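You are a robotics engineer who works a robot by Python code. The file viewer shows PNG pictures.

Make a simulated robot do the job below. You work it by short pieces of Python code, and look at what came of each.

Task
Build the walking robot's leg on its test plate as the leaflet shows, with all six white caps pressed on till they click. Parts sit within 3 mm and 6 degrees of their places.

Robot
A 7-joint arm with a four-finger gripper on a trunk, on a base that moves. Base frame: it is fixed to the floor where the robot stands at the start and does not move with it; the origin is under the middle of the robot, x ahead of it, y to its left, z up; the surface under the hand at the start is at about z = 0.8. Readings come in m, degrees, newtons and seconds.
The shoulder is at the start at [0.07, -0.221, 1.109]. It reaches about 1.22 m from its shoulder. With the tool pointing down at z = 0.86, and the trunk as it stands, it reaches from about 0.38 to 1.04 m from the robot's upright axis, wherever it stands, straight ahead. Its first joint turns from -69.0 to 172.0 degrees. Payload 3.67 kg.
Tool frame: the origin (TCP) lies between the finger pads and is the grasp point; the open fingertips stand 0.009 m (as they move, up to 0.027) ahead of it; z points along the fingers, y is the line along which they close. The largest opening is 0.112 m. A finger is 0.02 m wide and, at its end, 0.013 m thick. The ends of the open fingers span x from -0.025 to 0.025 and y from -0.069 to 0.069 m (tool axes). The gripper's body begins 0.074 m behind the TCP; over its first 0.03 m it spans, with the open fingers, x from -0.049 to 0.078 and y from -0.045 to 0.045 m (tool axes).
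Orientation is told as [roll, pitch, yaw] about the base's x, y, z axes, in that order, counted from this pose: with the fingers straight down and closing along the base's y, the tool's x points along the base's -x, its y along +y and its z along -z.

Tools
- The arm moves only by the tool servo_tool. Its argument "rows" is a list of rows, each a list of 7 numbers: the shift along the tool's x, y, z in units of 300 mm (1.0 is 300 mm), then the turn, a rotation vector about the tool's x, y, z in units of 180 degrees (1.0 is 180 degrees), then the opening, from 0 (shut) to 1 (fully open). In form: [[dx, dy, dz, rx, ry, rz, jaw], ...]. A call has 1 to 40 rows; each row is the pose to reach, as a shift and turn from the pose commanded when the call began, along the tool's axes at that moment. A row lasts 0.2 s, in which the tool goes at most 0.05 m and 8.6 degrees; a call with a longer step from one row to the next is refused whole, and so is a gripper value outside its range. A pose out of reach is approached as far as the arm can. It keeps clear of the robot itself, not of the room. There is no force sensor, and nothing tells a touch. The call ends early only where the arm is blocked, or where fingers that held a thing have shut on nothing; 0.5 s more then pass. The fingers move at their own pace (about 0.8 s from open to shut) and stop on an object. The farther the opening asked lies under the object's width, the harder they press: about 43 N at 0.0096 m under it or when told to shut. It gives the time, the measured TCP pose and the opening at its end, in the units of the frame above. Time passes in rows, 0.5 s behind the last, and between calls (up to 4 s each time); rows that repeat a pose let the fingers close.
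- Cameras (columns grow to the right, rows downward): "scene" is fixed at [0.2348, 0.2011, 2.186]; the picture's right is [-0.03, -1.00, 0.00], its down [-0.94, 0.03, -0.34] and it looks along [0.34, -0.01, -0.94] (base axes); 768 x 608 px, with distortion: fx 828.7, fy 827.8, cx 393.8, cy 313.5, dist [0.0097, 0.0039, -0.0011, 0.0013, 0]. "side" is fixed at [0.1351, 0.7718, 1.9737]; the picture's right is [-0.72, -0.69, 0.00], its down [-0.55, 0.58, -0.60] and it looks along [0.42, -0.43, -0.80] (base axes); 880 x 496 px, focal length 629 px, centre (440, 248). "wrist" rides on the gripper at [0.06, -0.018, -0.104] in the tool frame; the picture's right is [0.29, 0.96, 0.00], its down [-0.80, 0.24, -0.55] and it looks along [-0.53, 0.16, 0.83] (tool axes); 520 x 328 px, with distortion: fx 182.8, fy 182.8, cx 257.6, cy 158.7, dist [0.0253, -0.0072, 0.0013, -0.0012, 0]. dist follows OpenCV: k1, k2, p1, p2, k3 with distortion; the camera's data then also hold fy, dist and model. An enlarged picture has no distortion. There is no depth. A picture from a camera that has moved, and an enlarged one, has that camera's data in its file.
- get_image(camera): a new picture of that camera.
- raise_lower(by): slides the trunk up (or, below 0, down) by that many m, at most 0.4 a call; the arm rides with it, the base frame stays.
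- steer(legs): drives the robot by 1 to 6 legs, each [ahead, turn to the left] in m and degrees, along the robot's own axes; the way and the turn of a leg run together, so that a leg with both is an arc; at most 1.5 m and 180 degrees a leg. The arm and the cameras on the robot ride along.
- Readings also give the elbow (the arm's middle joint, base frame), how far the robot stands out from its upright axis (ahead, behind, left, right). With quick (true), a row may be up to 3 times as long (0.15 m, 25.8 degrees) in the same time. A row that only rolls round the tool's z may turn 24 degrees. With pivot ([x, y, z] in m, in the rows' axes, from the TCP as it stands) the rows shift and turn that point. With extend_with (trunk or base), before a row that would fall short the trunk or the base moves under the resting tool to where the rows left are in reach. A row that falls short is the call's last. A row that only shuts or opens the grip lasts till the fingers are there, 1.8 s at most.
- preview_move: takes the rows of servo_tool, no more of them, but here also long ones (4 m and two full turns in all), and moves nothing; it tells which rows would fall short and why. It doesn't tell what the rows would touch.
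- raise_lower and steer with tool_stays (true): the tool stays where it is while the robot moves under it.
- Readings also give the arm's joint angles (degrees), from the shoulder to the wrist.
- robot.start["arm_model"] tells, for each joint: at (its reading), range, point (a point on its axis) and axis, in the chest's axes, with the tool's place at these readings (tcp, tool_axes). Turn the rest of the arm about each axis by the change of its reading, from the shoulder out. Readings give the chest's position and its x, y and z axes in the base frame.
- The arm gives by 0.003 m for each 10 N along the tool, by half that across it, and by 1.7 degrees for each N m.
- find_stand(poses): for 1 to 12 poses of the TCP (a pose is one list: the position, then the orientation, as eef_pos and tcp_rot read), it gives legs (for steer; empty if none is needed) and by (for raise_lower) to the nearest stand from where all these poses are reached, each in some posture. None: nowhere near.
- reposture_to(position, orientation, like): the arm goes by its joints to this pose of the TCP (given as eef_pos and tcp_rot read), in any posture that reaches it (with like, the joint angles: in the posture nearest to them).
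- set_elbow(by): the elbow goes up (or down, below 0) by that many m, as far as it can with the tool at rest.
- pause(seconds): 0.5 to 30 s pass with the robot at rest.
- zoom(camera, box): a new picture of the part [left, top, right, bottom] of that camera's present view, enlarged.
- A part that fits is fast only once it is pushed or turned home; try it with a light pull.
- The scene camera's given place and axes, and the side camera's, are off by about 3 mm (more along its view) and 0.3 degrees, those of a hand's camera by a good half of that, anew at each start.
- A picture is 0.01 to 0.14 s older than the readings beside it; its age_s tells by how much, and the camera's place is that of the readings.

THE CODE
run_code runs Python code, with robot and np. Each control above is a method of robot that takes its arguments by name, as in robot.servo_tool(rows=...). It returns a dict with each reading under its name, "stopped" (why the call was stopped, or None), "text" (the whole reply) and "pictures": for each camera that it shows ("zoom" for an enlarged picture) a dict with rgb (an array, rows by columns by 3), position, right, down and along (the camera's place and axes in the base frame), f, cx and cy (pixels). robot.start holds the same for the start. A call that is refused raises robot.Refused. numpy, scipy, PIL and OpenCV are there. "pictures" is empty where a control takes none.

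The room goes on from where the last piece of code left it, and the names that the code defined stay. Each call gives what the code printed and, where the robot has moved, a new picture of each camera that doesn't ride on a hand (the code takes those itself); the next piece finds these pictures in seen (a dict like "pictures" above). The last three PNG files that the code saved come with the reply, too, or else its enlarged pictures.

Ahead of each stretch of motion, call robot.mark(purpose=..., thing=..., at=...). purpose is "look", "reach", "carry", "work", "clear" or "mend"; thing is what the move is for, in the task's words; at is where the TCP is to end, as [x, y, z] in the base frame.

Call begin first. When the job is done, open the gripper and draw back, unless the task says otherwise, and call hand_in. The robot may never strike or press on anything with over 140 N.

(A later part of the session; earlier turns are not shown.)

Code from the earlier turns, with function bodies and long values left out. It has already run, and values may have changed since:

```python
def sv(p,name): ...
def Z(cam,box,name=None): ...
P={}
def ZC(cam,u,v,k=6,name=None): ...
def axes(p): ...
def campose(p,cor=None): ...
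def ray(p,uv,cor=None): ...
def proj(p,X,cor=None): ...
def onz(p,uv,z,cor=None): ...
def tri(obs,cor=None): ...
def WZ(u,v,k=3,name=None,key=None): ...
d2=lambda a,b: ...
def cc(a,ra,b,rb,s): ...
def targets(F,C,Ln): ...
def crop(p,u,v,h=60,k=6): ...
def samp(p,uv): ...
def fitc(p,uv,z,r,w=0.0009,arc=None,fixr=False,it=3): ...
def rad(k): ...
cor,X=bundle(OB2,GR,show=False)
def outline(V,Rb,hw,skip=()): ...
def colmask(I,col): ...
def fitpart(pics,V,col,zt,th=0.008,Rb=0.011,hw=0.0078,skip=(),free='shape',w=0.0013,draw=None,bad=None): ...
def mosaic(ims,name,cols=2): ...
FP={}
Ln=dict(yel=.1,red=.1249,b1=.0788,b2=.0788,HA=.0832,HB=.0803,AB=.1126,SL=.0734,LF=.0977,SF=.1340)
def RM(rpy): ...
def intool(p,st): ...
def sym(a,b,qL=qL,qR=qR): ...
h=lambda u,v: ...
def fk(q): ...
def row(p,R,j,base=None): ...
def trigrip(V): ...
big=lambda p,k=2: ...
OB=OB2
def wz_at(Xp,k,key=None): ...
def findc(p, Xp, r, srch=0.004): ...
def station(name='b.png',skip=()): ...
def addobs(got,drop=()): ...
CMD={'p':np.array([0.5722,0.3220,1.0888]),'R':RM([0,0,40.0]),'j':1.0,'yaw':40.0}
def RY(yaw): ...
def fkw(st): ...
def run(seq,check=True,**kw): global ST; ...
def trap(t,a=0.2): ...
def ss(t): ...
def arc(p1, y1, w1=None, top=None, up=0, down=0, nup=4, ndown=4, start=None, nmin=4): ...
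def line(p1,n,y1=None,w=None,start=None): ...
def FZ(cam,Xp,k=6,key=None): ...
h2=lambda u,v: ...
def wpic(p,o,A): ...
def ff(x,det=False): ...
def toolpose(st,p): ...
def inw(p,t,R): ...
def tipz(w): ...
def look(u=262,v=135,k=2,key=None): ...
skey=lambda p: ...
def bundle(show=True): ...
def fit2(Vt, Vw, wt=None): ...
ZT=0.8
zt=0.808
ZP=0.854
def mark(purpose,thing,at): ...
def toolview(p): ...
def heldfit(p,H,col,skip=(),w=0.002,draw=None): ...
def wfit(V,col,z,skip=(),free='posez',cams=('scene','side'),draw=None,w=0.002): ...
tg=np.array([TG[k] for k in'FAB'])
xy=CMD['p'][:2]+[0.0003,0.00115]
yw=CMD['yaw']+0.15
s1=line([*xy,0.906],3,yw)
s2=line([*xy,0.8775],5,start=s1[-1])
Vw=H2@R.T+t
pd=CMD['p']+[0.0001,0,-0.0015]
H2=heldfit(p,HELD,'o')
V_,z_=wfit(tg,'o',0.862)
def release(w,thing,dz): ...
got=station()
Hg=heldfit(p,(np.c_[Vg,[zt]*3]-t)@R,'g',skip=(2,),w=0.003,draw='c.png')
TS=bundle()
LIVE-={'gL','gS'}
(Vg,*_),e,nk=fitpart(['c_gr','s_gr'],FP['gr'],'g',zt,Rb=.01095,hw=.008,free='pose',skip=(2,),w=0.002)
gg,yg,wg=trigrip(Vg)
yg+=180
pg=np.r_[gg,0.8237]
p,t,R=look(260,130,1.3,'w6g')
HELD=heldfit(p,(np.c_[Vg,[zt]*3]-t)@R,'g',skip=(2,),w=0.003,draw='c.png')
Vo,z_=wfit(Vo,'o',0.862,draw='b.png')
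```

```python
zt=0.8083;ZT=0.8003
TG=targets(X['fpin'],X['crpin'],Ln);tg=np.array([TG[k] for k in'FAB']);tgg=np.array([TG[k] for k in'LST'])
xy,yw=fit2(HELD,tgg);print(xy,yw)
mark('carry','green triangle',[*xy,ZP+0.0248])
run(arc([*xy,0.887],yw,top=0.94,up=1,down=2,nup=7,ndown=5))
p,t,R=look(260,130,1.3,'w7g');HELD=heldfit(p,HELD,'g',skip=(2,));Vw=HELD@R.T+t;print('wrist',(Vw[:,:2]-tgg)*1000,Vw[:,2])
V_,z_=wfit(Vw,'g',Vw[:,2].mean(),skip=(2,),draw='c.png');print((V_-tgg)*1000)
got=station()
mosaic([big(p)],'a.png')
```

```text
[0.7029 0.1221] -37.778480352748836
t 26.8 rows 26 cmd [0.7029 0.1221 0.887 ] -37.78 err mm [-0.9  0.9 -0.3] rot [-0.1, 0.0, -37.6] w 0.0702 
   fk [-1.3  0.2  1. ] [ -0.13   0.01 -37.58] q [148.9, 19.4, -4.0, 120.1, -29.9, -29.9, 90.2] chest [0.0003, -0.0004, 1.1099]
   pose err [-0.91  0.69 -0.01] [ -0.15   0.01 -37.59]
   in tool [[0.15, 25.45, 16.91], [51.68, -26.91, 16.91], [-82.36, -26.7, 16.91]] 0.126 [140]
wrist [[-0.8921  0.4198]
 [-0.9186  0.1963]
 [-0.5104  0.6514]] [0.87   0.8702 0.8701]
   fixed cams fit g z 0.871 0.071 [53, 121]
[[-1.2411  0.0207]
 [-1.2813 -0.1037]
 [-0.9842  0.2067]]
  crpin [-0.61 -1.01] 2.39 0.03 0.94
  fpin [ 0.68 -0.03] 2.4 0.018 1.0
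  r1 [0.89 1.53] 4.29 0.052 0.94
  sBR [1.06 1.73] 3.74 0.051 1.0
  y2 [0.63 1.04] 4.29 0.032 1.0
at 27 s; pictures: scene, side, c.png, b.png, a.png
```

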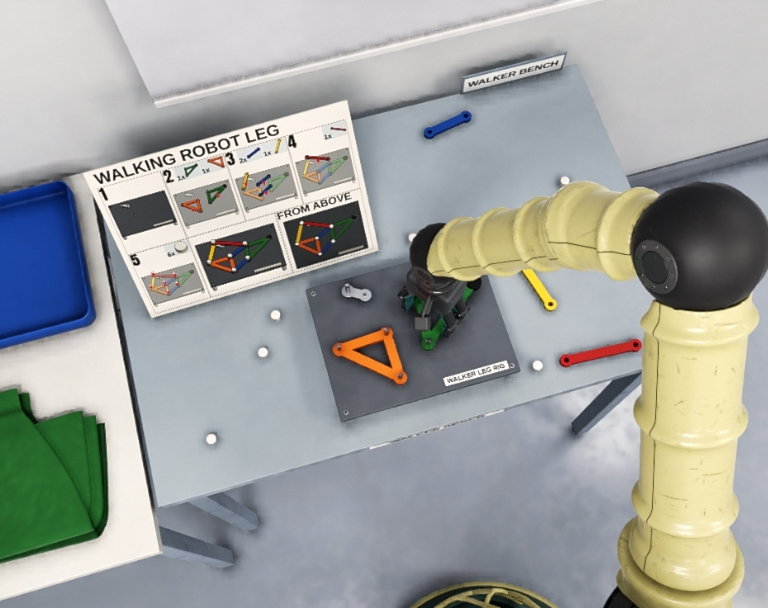

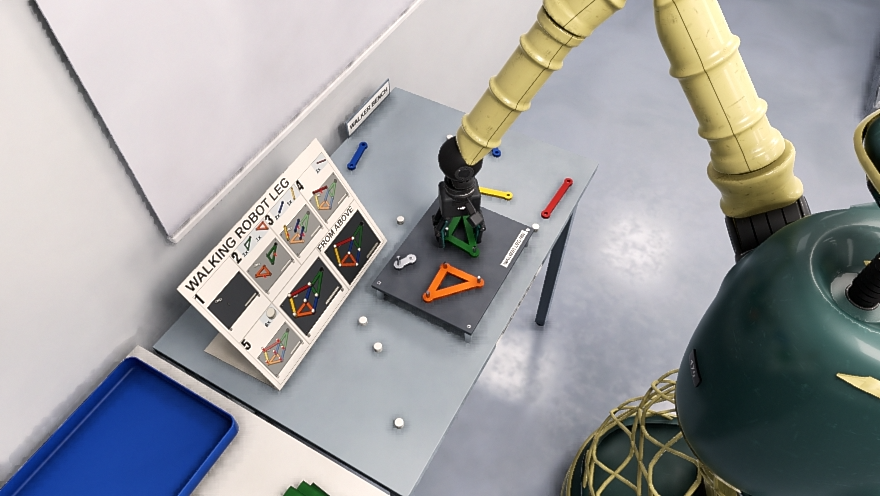

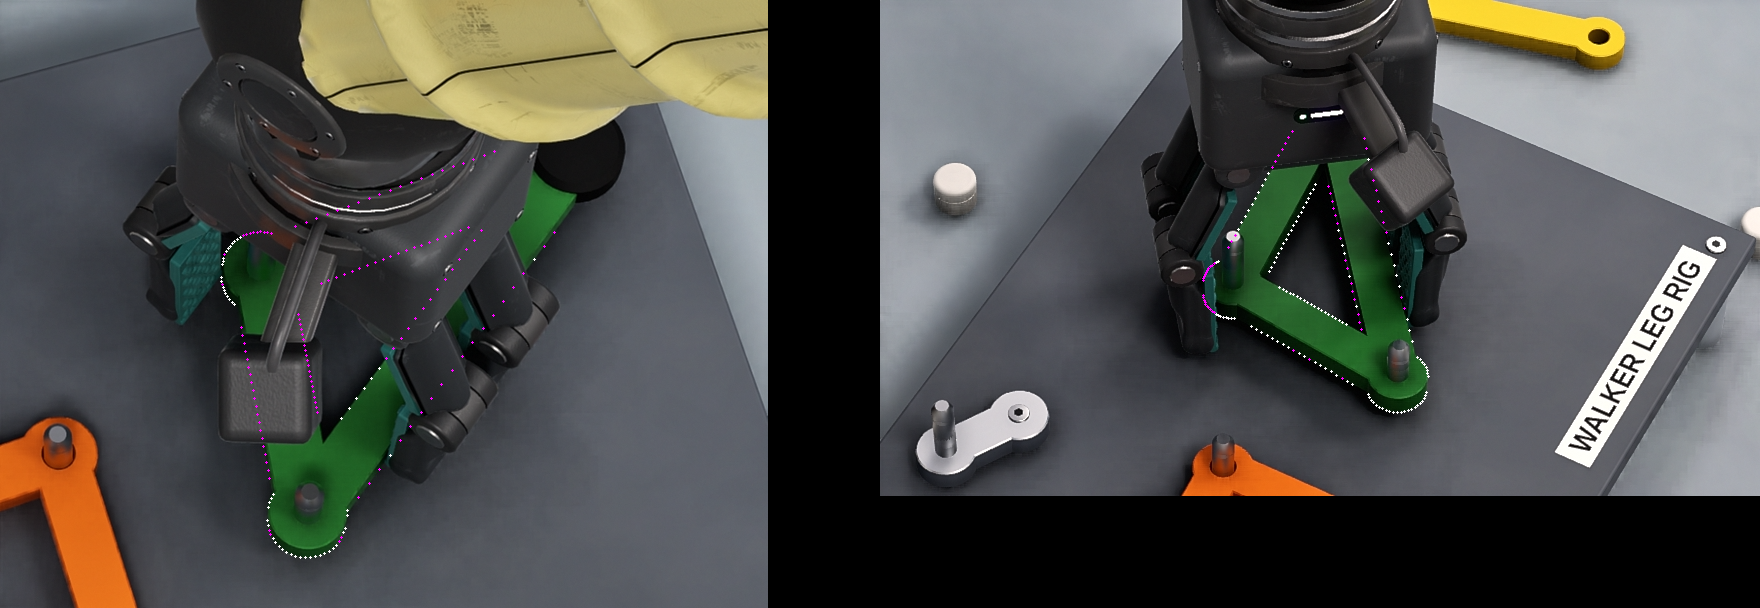

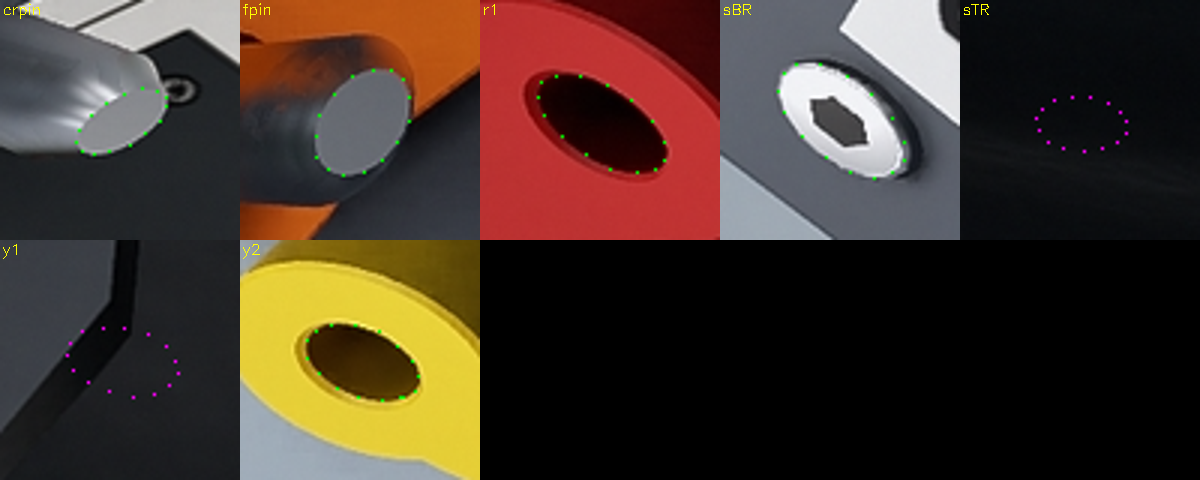

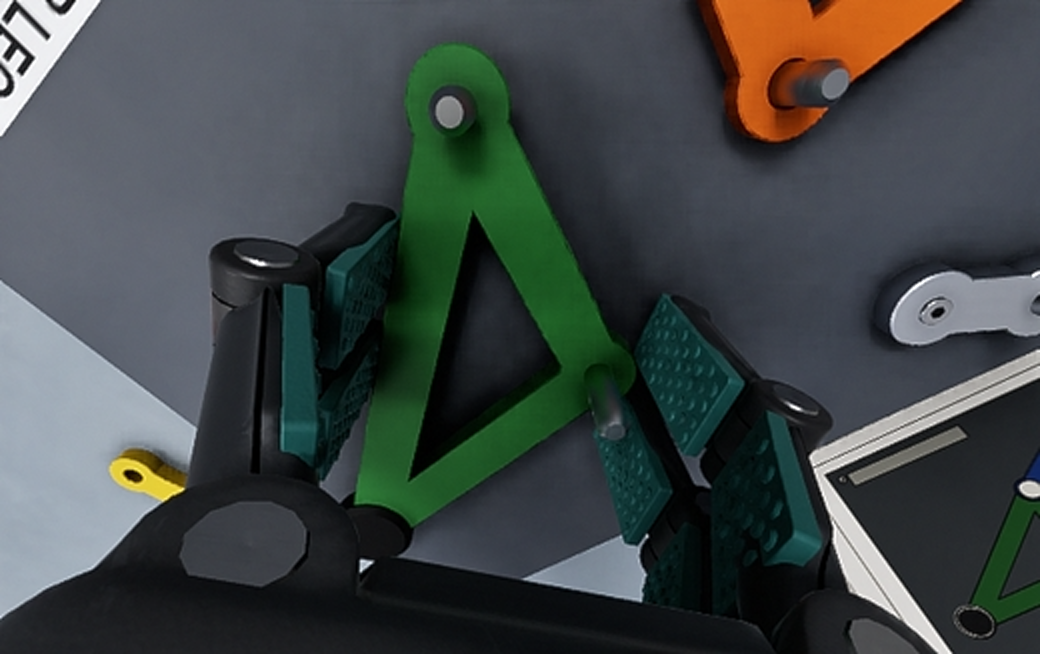

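```python
addobs(got,drop=['r1','y2','crpin'])
run(line(CMD['p']+[0.0008,0.0,-0.0091],3,CMD['yaw']-0.1))
p,t,R=look(260,130,1.3);H2=heldfit(p,HELD,'g',skip=(2,));Vw=H2@R.T+t;print('wrist',(Vw[:,:2]-tgg)*1000,Vw[:,2])
V_,z_=wfit(Vw,'g',0.862,skip=(2,),draw='c.png');print((V_-tgg)*1000)
```

```text
t 27.7 rows 3 cmd [0.7037 0.1221 0.8779] -37.88 err mm [-1.1  0.3  0.8] rot [-0.2, 0.0, -37.6] w 0.0702 
   fk [-1.2  0.2  1.6] [ -0.07   0.13 -37.58] q [148.0, 19.4, -4.1, 120.0, -29.9, -29.0, 90.1] chest [0.0004, -0.0004, 1.1099]
   pose err [-1.38  0.31  0.61] [ -0.14   0.04 -37.58]
   in tool [[0.1, 25.42, 17.03], [51.61, -26.95, 17.03], [-82.43, -26.7, 17.03]] 0.127 [136]
wrist [[-0.5459 -0.0065]
 [-0.5673 -0.266 ]
 [-0.1188  0.2417]] [0.8614 0.8616 0.8615]
   fixed cams fit g z 0.8625 0.098 [49, 120]
[[-0.2514 -0.4752]
 [-0.3014 -0.5264]
 [-0.0867 -0.3229]]
at 28 s; pictures: scene, side, c.png
```

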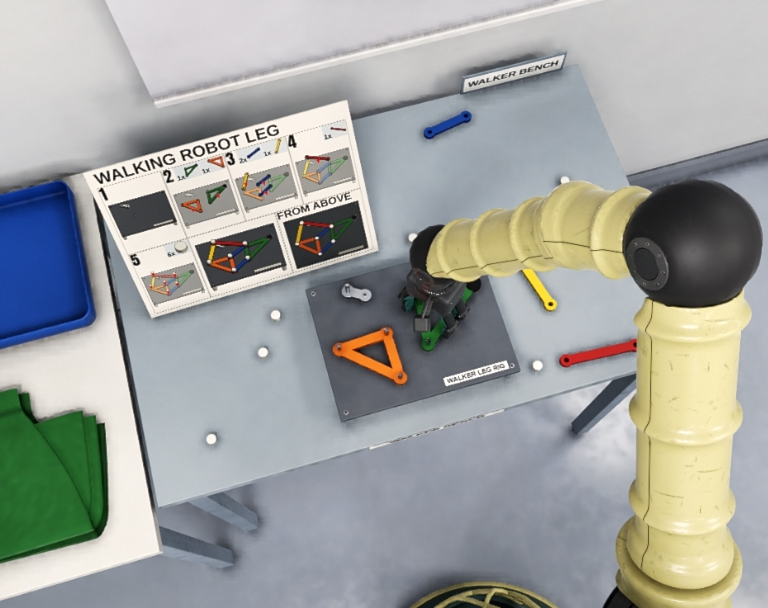

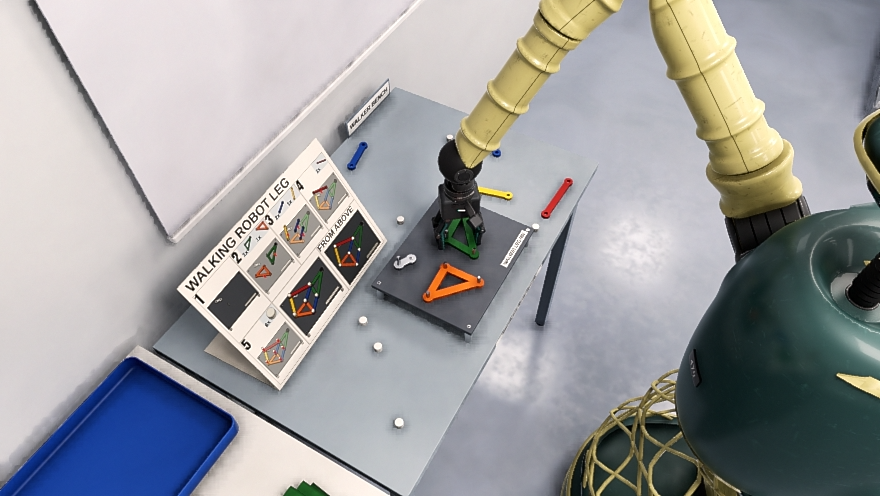

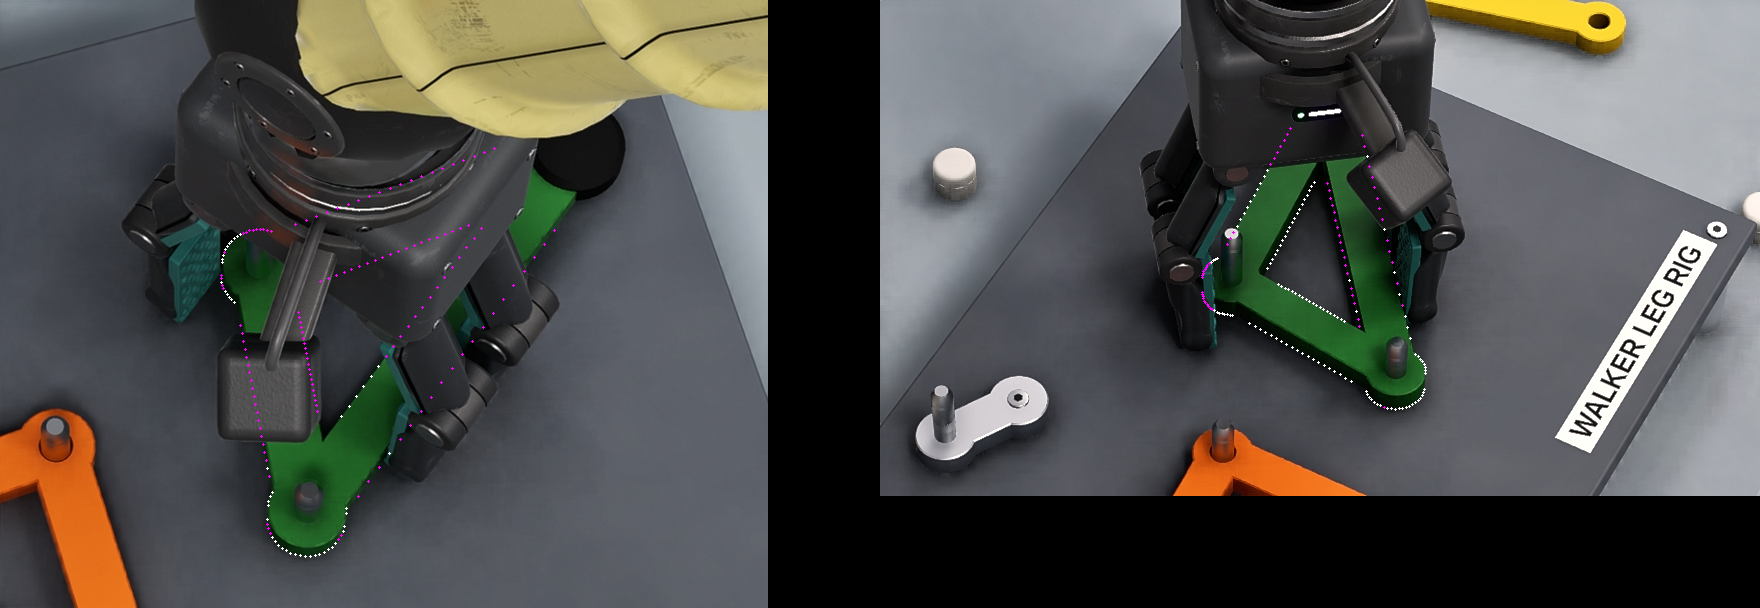

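```python
p0=CMD['p'].copy();y=CMD['yaw'];mark('clear','green triangle',p0+[0,0,0.05])
run([(p0,y,0.068),(p0,y,0.072),(p0,y,0.084)])
p,t,R=look(260,130,1.3);H2=heldfit(p,HELD,'g',skip=(2,));Vw=H2@R.T+t;print('wrist',(Vw[:,:2]-tgg)*1000,Vw[:,2])
V_,z_=wfit(Vw,'g',0.862,skip=(2,),draw='c.png');print((V_-tgg)*1000)
```

```text
t 28.5 rows 3 cmd [0.7037 0.1221 0.8779] -37.88 err mm [-1.2  0.5  0.9] rot [-0.2, 0.2, -37.9] w 0.0833 
   fk [-2.   0.3  1. ] [ -0.18   0.16 -37.9 ] q [147.9, 19.3, -4.1, 120.0, -29.7, -29.0, 90.3] chest [0.0002, -0.0005, 1.1099]
   pose err [-1.58  0.09  0.74] [ -0.17   0.15 -37.89]
   in tool [[0.67, 25.69, 17.36], [52.43, -26.43, 17.36], [-81.62, -26.82, 17.36]] 0.133 [144]
wrist [[-0.9473  0.2665]
 [-1.0673  0.7483]
 [-1.4553  0.177 ]] [0.8612 0.8615 0.8611]
   fixed cams fit g z 0.862 0.07 [58, 142]
[[-0.5299  0.3954]
 [-0.6597  0.9534]
 [-1.1341  0.2718]]
at 29 s; pictures: scene, side, c.png
```

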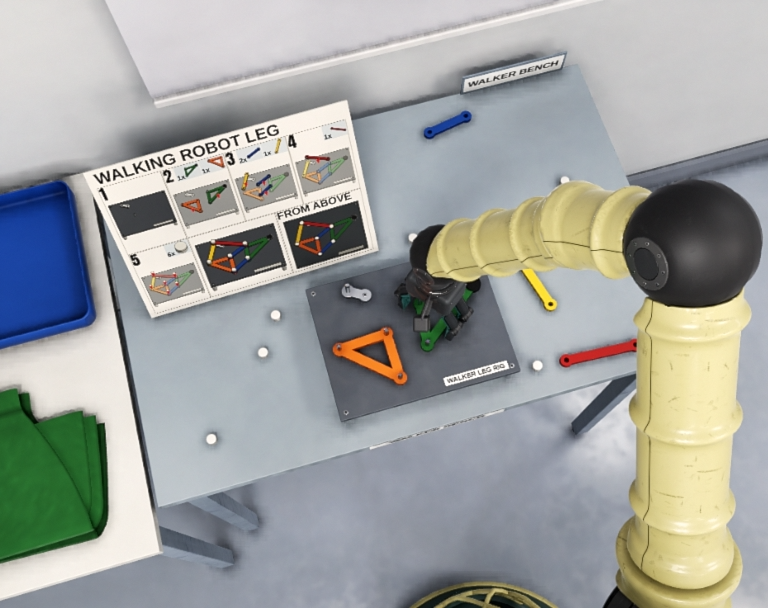

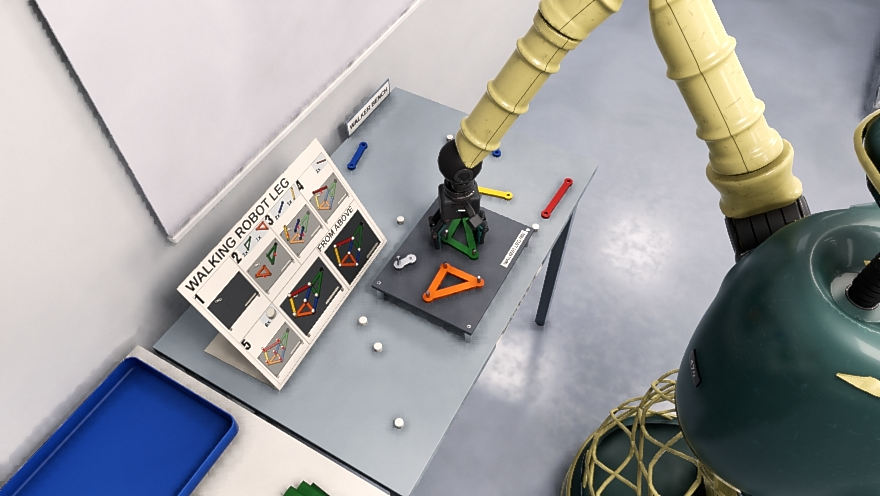

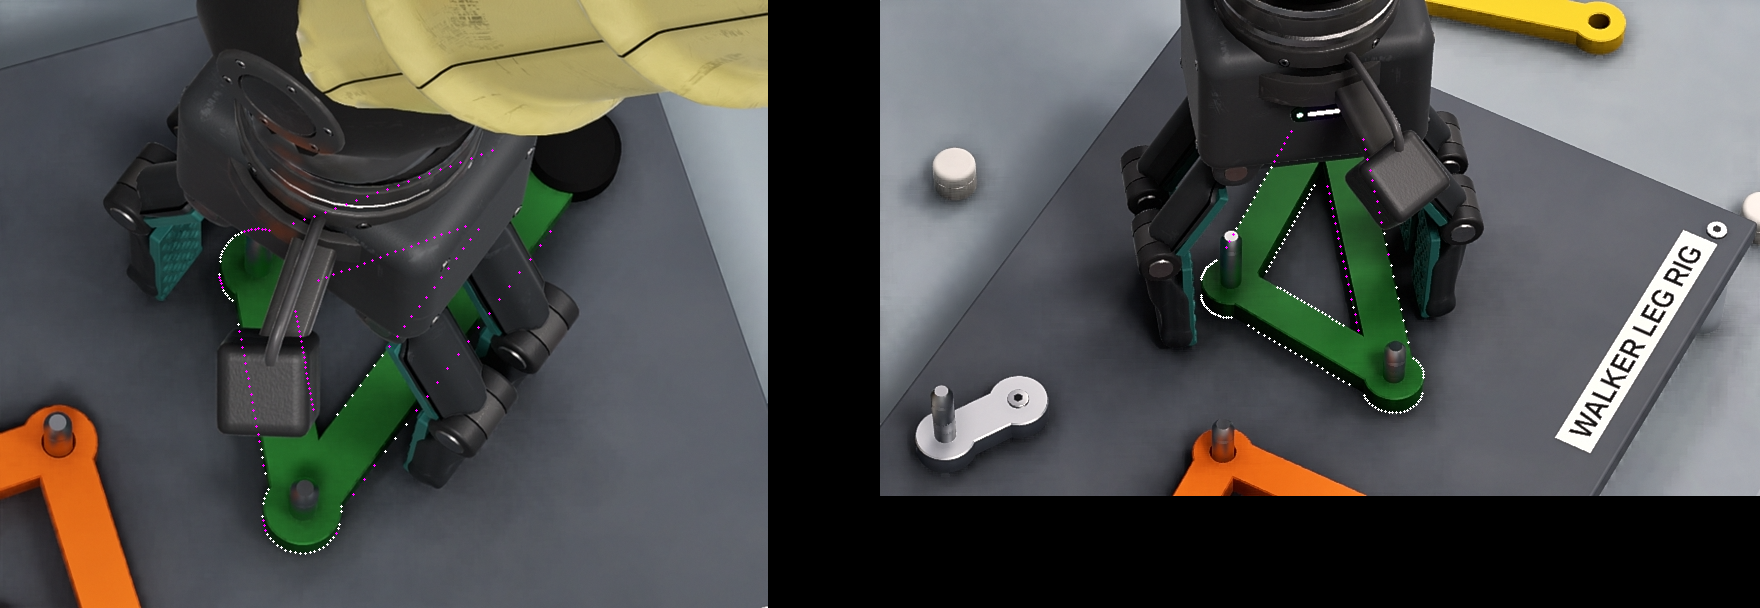

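```python
run(line(CMD['p']+[0,0,0.05],4))
Vgp,z_=wfit(tgg,'g',0.862,skip=(2,));print((Vgp-tgg)*1000)
Vo,z_=wfit(Vo,'o',0.862);print((Vo-tg)*1000)
def place(pt_tool,pw,yaw): return np.array(pw[:2])-(RM([0,0,yaw])@np.r_[pt_tool[:2],0])[:2]
yb=13.0
xs=place([0.015,-0.007],Vo[2],yb);xe=place([0.015,-0.012],tg[2],yb);print(xs,xe)
mark('mend','orange triangle',[*xe,0.894])
run(arc([*xs,0.894],yb,0.032,top=0.932,down=2,nup=2,ndown=4))
p,t,R=look(260,130,1.5);H2=heldfit(p,(np.c_[Vo,[0.862]*3]-t)@R,'o',w=0.003)
mosaic([big(p)],'a.png');V_,z_=wfit(Vo,'o',0.862,draw='c.png');print((V_-tg)*1000)
```

```text
t 29.9 rows 4 cmd [0.7037 0.1221 0.9279] -37.88 err mm [-0.2  2.   0.5] rot [-0.2, 0.2, -37.9] w 0.0833 
   fk [-0.2  0.6  1.7] [ -0.13   0.15 -37.97] q [153.1, 20.2, -3.5, 119.6, -29.2, -34.8, 89.9] chest [0.0003, -0.0004, 1.1097]
   fixed cams fit g z 0.862 0.065 [68, 154]
[[-0.5785  0.4442]
 [-0.6397  0.9089]
 [-1.166   0.2341]]
   fixed cams fit o z 0.8619 0.062 [203, 191]
[[ 0.3475 -0.2911]
 [-4.7261 -1.753 ]
 [ 1.5031 -5.2543]]
[0.6019 0.1909] [0.5993 0.2011]
t 32.4 rows 10 cmd [0.6019 0.1909 0.894 ] 13.0 err mm [-0.8  1.   0.1] rot [-0.2, -0.1, 12.8] w 0.0319 
   fk [-1.5 -0.2  1.1] [-0.24 -0.08 12.76] q [148.9, 19.3, 9.7, 126.9, -45.1, -31.5, 66.2] chest [0.0003, -0.0004, 1.1098]
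   pose err [-0.68 -0.05  0.41] [-0.22 -0.13 12.75]
   in tool [[-65.63, -4.79, 33.08], [-58.57, 78.11, 33.08], [14.62, -7.45, 33.08]] 0.085 [86]
   fixed cams fit o z 0.862 0.051 [88, 147]
[[ 0.3414 -0.3279]
 [-4.7142 -1.784 ]
 [ 1.4924 -5.2735]]
at 32 s; pictures: scene, side, a.png, c.png
```

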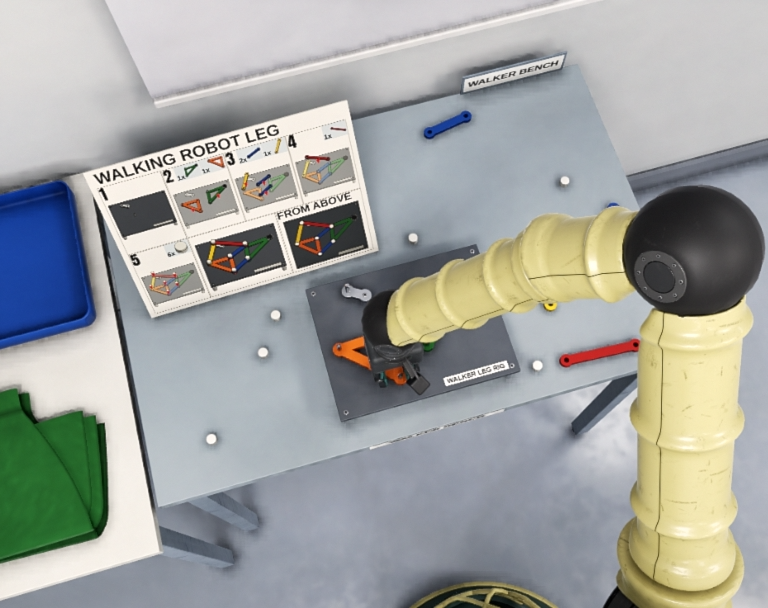

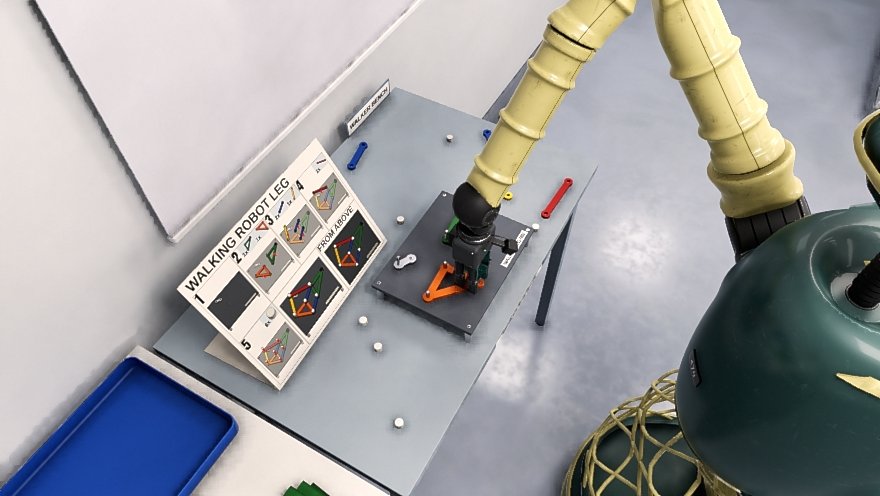

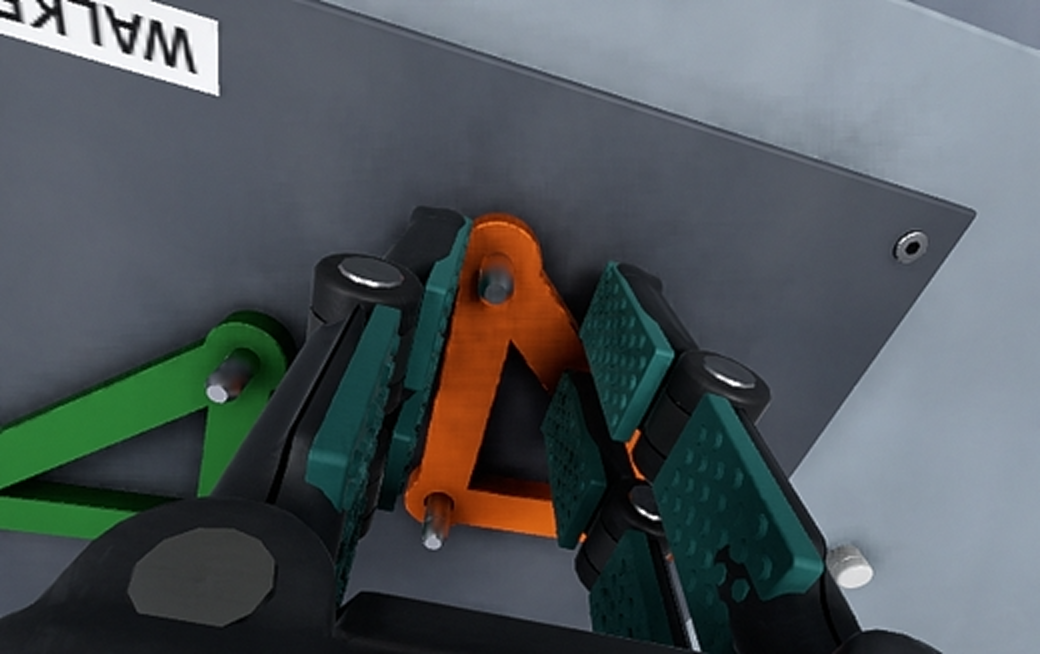

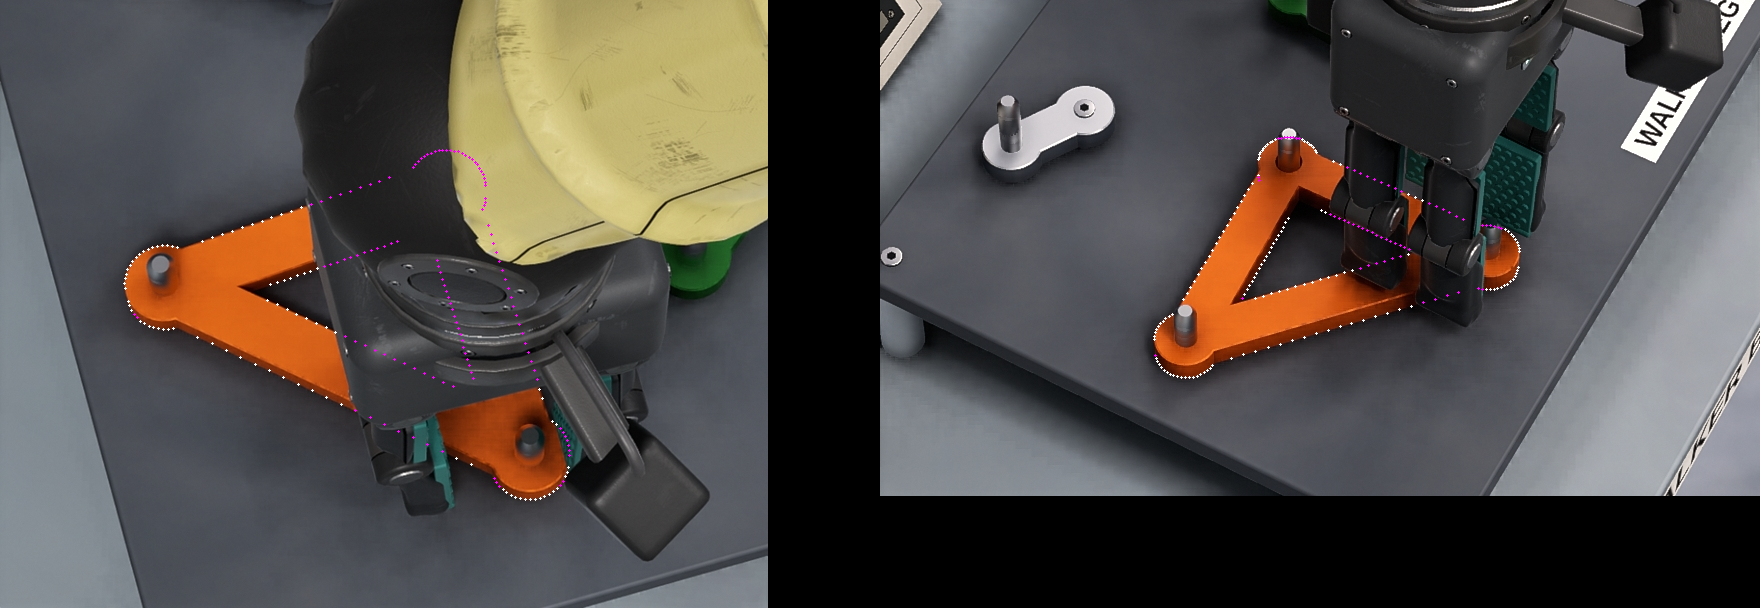

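```python
d=np.array([np.cos(np.radians(103)),np.sin(np.radians(103)),0])
run(line(CMD['p']+d*0.010,6))
p,t,R=look(260,130,1.5);H2=heldfit(p,(np.c_[tg,[0.862]*3]-t)@R,'o',w=0.003)
mosaic([big(p)],'a.png');V_,z_=wfit(tg,'o',0.862,draw='c.png');print((V_-tg)*1000)
```

```text
t 34.4 rows 6 cmd [0.5997 0.2007 0.894 ] 13.0 err mm [-1.7  0.5  0.1] rot [-0.1, -0.2, 12.8] w 0.0319 
   fk [-1.4  0.4  1.9] [-0.18 -0.18 12.76] q [148.2, 19.3, 11.1, 126.3, -45.8, -32.1, 67.7] chest [0.0001, -0.0005, 1.1105]
   pose err [-1.23  0.42  0.48] [-0.14 -0.22 12.79]
   in tool [[-65.79, -14.53, 33.44], [-64.23, 68.66, 33.44], [14.47, -11.87, 33.44]] 0.092 [69]
   fixed cams fit o z 0.862 0.046 [68, 132]
[[-0.0486  0.0579]
 [ 0.6101  0.2224]
 [-0.1743  0.701 ]]
at 34 s; pictures: scene, side, a.png, c.png
```

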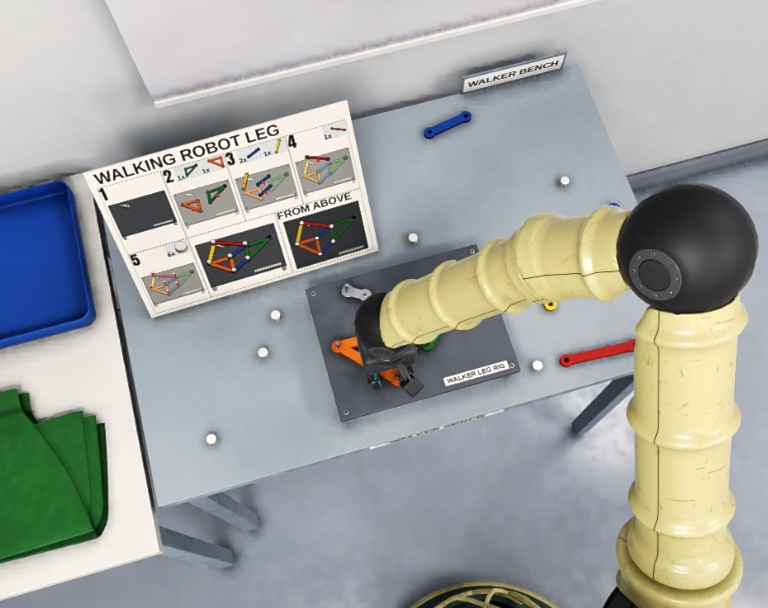

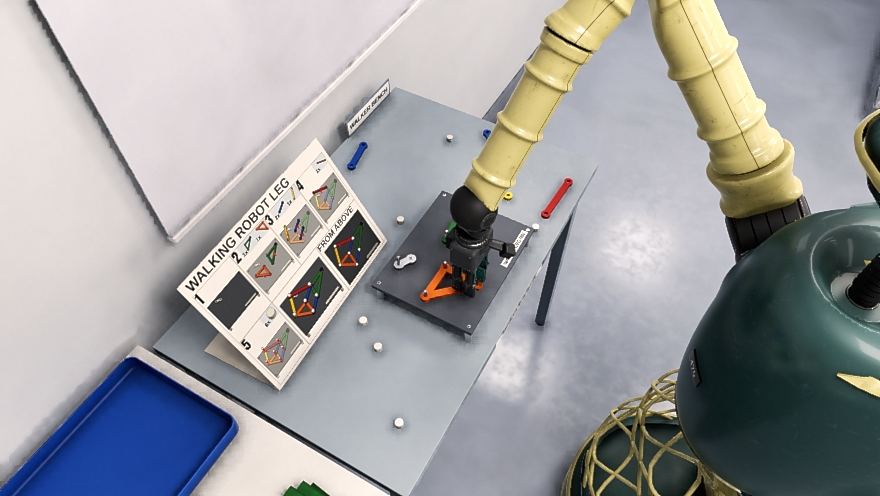

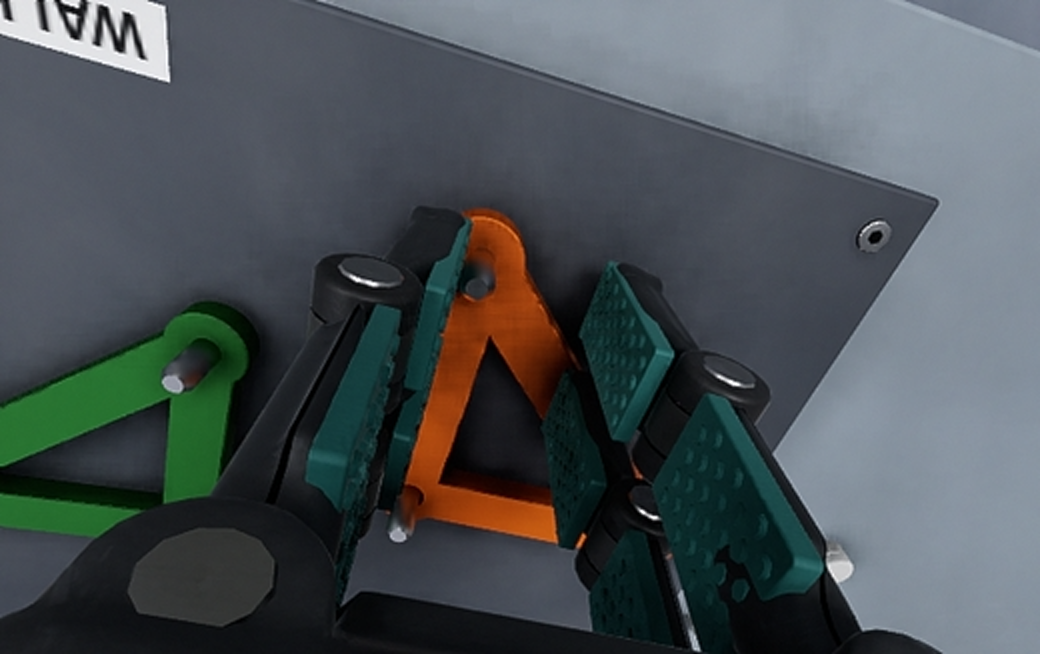

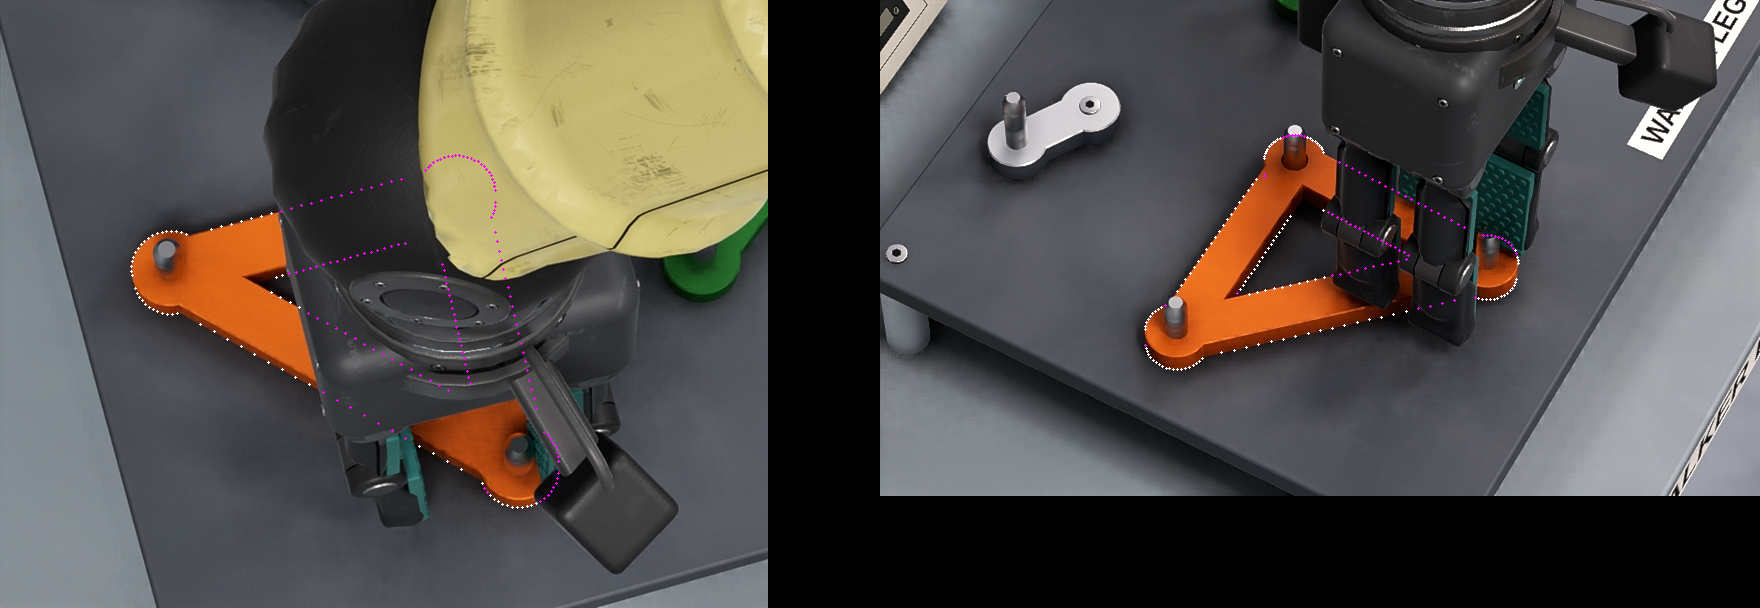

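```python
def bargrip(a,b,near):
    a=X[a][:2];b=X[b][:2];y=np.degrees(np.arctan2(*(a-b)[::-1]));y=(y-near+90)%180-90+near
    return (a+b)/2,float(y)
ZG=ZT+0.0014+tipz(0.016)-0.0007;print(ZG)
p0=CMD['p'].copy();y=CMD['yaw'];mark('clear','orange triangle',p0-d*0.008+[0,0,0.04])
run([(p0-d*0.003,y,0.032),(p0-d*0.007+[0,0,0.006],y,0.032),(p0-d*0.008+[0,0,0.025],y,0.032),(p0-d*0.008+[0,0,0.04],y,0.032)])
gb,yb=bargrip('y1','y2',20);print(gb,yb)
mark('reach','yellow bar',[*gb,ZG])
run(arc([*gb,0.855],yb,0.032,top=0.938,down=1,nup=2,ndown=4,nmin=10))
Vb=np.array([X['y2'],X['y1']]);Vb[:,2]=zt
p,t,R=look(260,130,1.4);H2=heldfit(p,(Vb-t)@R,'y',w=0.003);print((H2@R.T+t-Vb)*1000)
mosaic([big(p)],'a.png')
Vgp,z_=wfit(tgg,'g',0.862,skip=(2,),draw='b.png');print((Vgp-tgg)*1000)
Vo,z_=wfit(tg,'o',0.862);print((Vo-tg)*1000)
```

```text
0.8277650783110726
t 35.7 rows 4 cmd [0.6015 0.1929 0.934 ] 13.0 err mm [-0.3 -1.2  0.1] rot [-0.1, -0.2, 12.8] w 0.0319 
   fk [-1.  -0.4  0.9] [-0.2  -0.16 12.8 ] q [152.6, 21.3, 11.3, 126.5, -43.5, -36.6, 65.0] chest [0.0001, -0.0005, 1.1104]
[ 0.7727 -0.0664] 28.030888837159154
t 38.5 rows 11 cmd [ 0.7727 -0.0664  0.855 ] 28.03 err mm [ 1.  -0.   0.5] rot [-0.1, 0.3, 28.0] w 0.0319 
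   fk [-0.3  0.3  1.7] [-0.13  0.15 28.06] q [160.4, 48.2, -14.2, 117.7, -61.6, -43.1, 29.1] chest [0.0004, -0.0005, 1.1096]
   pose err [0.59 0.46 1.14] [-0.1   0.19 28.02]
   in tool [[49.58, 0.04, 47.94], [-50.27, -0.15, 47.94]] 0.116 [95]
[[ 0.7768  0.5174  0.0565]
 [ 0.8774  0.3257 -0.2658]]
   fixed cams fit g z 0.862 0.078 [144, 157]
[[-0.6372  0.4882]
 [-0.6963  0.9356]
 [-1.2028  0.2859]]
   fixed cams fit o z 0.8619 0.061 [206, 191]
[[-0.02    0.0818]
 [ 0.6522  0.2496]
 [-0.1482  0.7381]]
at 39 s; pictures: scene, side, a.png, b.png
```

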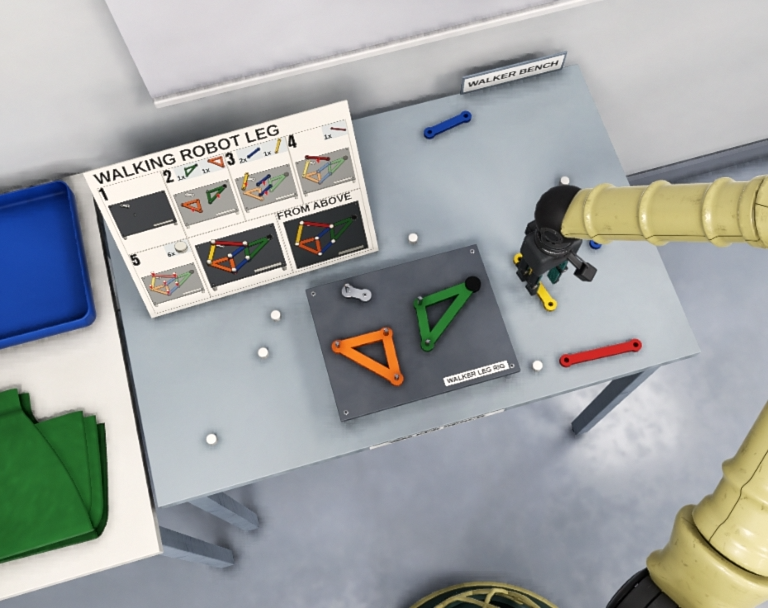

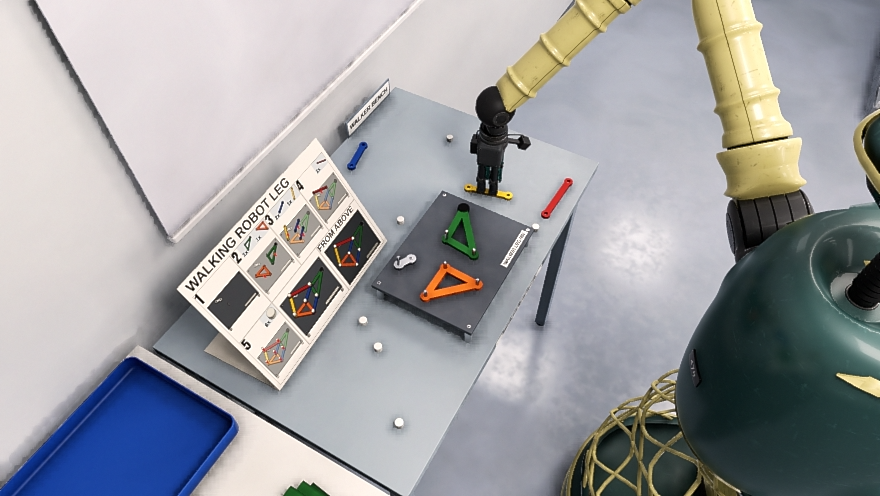

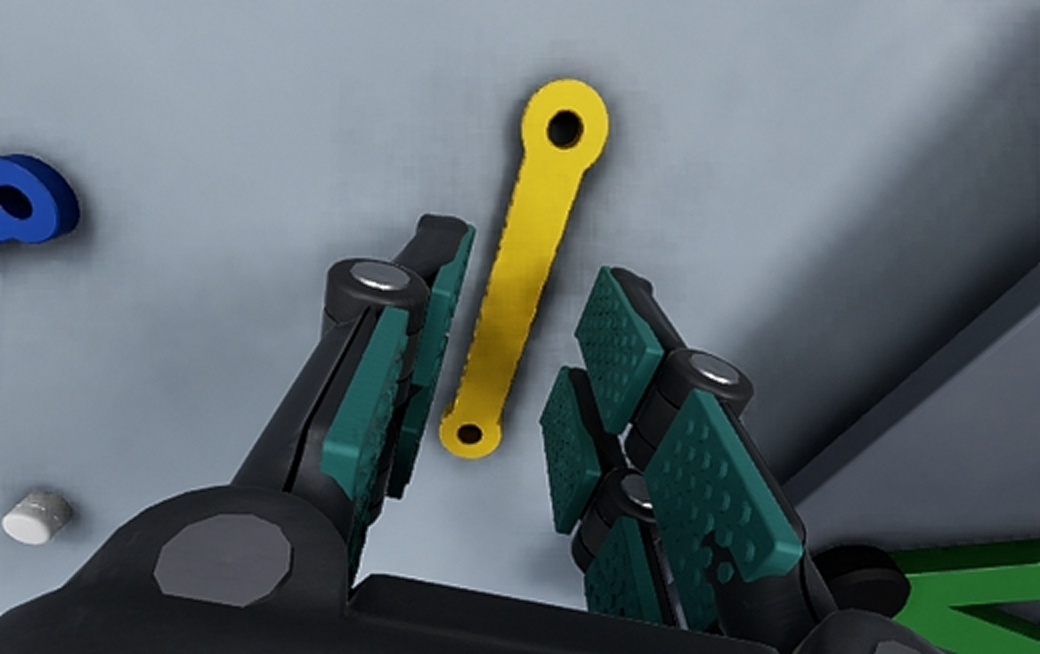

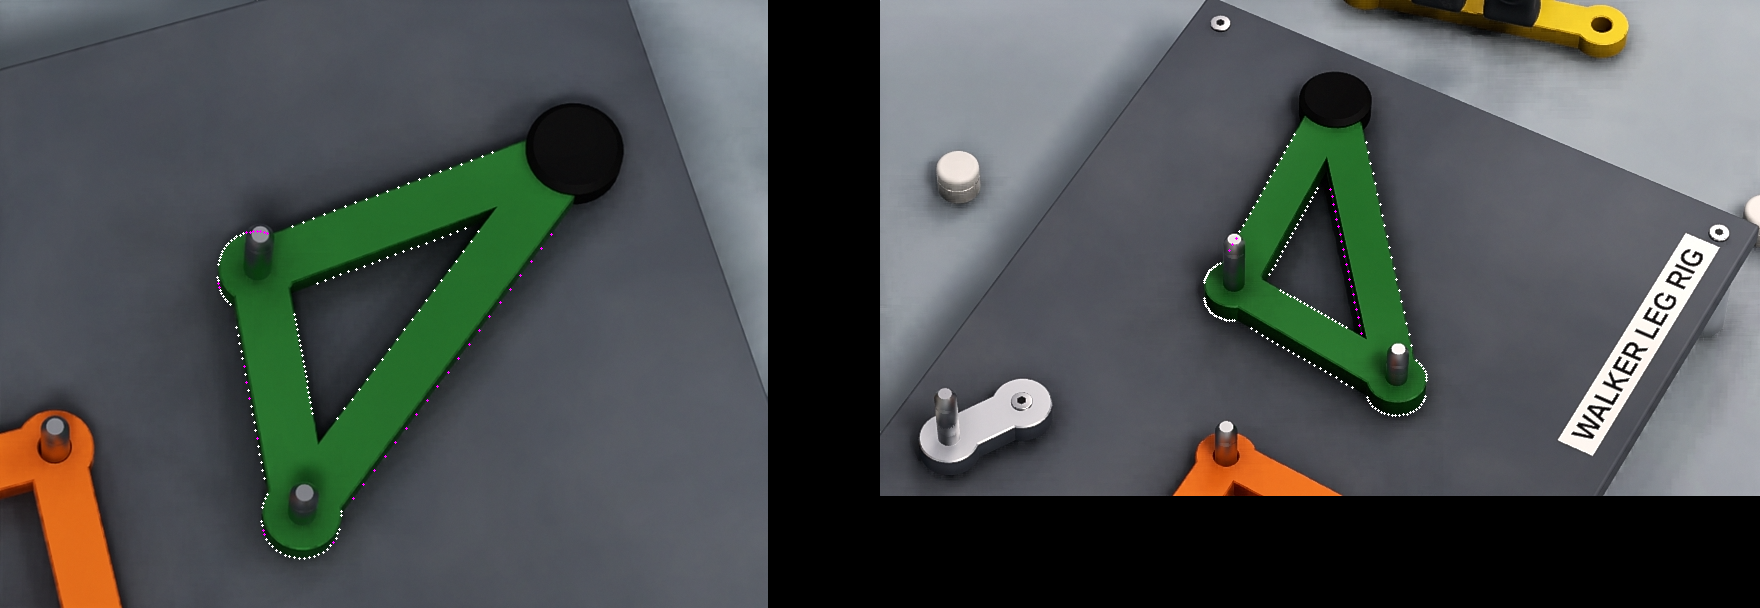

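```python
PZ=dict(F=.8800,A=.8797,B=.8797,S=.8797,C=.8888,L=.8884)
PIN={k:np.r_[v,PZ[k]] for k,v in dict(F=TG['F'],C=TG['C'],A=Vo[1],B=Vo[2],L=Vgp[0],S=Vgp[1]).items()}
def pins(keys='FABSCL',upd=True):
    for k in keys:
        ob=[];out=[]
        for cm in('scene','side'):
            q=FZ(cm,PIN[k],6);uv,rr,e,ok=findc(q,PIN[k],0.0024,0.002);g=abs(rr-.0024)<.0002 and e<0.08 and ok>.8
            out.append((np.round((onz(q,uv,PZ[k])[:2]-TG[k])*1000,2).tolist(),g))
            if g: ob.append((q,uv))
        if len(ob)==2:
            Q,e=tri(ob);print(k,'tri',np.round((Q[:2]-TG[k])*1000,2),round(Q[2],4),out)
            if upd: PIN[k][:2]=Q[:2]
        else:
            print(k,out)
            if upd and ob: PIN[k][:2]=onz(*ob[0],PZ[k])[:2]
    print({a+b:round(d2(PIN[a],PIN[b])*1000,2) for a,b in['AC','FL','BS','CL']})
pins()
pg=np.r_[gb,0.8279]
run(line(pg,3)+[(pg,yb,0.010)]);LIVE-={'y1','y2'}
p,t,R=look(260,130,1.3);HELD=heldfit(p,(Vb-t)@R,'y',w=0.003,draw='b.png');print((HELD@R.T+t-Vb)*1000)
mosaic([big(p)],'a.png')
```

```text
F tri [ 0.1  -0.01] 0.88 [([0.12, -0.01], np.True_), ([0.08, -0.02], np.True_)]
A tri [0.59 0.27] 0.88 [([0.66, 0.28], np.True_), ([0.76, 0.13], np.True_)]
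B tri [-0.15  0.9 ] 0.88 [([-0.04, 0.9], np.True_), ([-0.04, 0.72], np.True_)]
S tri [-0.61  0.93] 0.8798 [([-0.56, 0.92], np.True_), ([-0.54, 0.84], np.True_)]
C [([0.12, 0.01], np.False_), ([0.18, -0.13], np.True_)]
L tri [-0.67  0.46] 0.8891 [([-0.48, 0.41], np.True_), ([-0.21, 0.05], np.True_)]
{'AC': np.float64(99.67), 'FL': np.float64(77.94), 'BS': np.float64(78.44), 'CL': np.float64(124.51)}
t 40.0 rows 4 cmd [ 0.7727 -0.0664  0.8279] 28.03 err mm [-0.3  0.3  0.6] rot [0.0, 0.3, 28.0] w 0.016 
   fk [ 0.2 -0.1  0. ] [-0.02  0.24 27.93] q [157.1, 48.8, -13.7, 117.4, -63.4, -40.7, 30.5] chest [0.0013, -0.0006, 1.1082]
   pose err [-0.1  -0.11  0.23] [-0.03  0.21 27.98]
   in tool [[49.94, 0.12, 20.57], [-49.9, -0.06, 20.57]] 0.135 [71]
[[-0.2573 -0.0226 -0.5545]
 [-0.1332 -0.2594 -0.9257]]
at 40 s; pictures: scene, side, b.png, a.png
```

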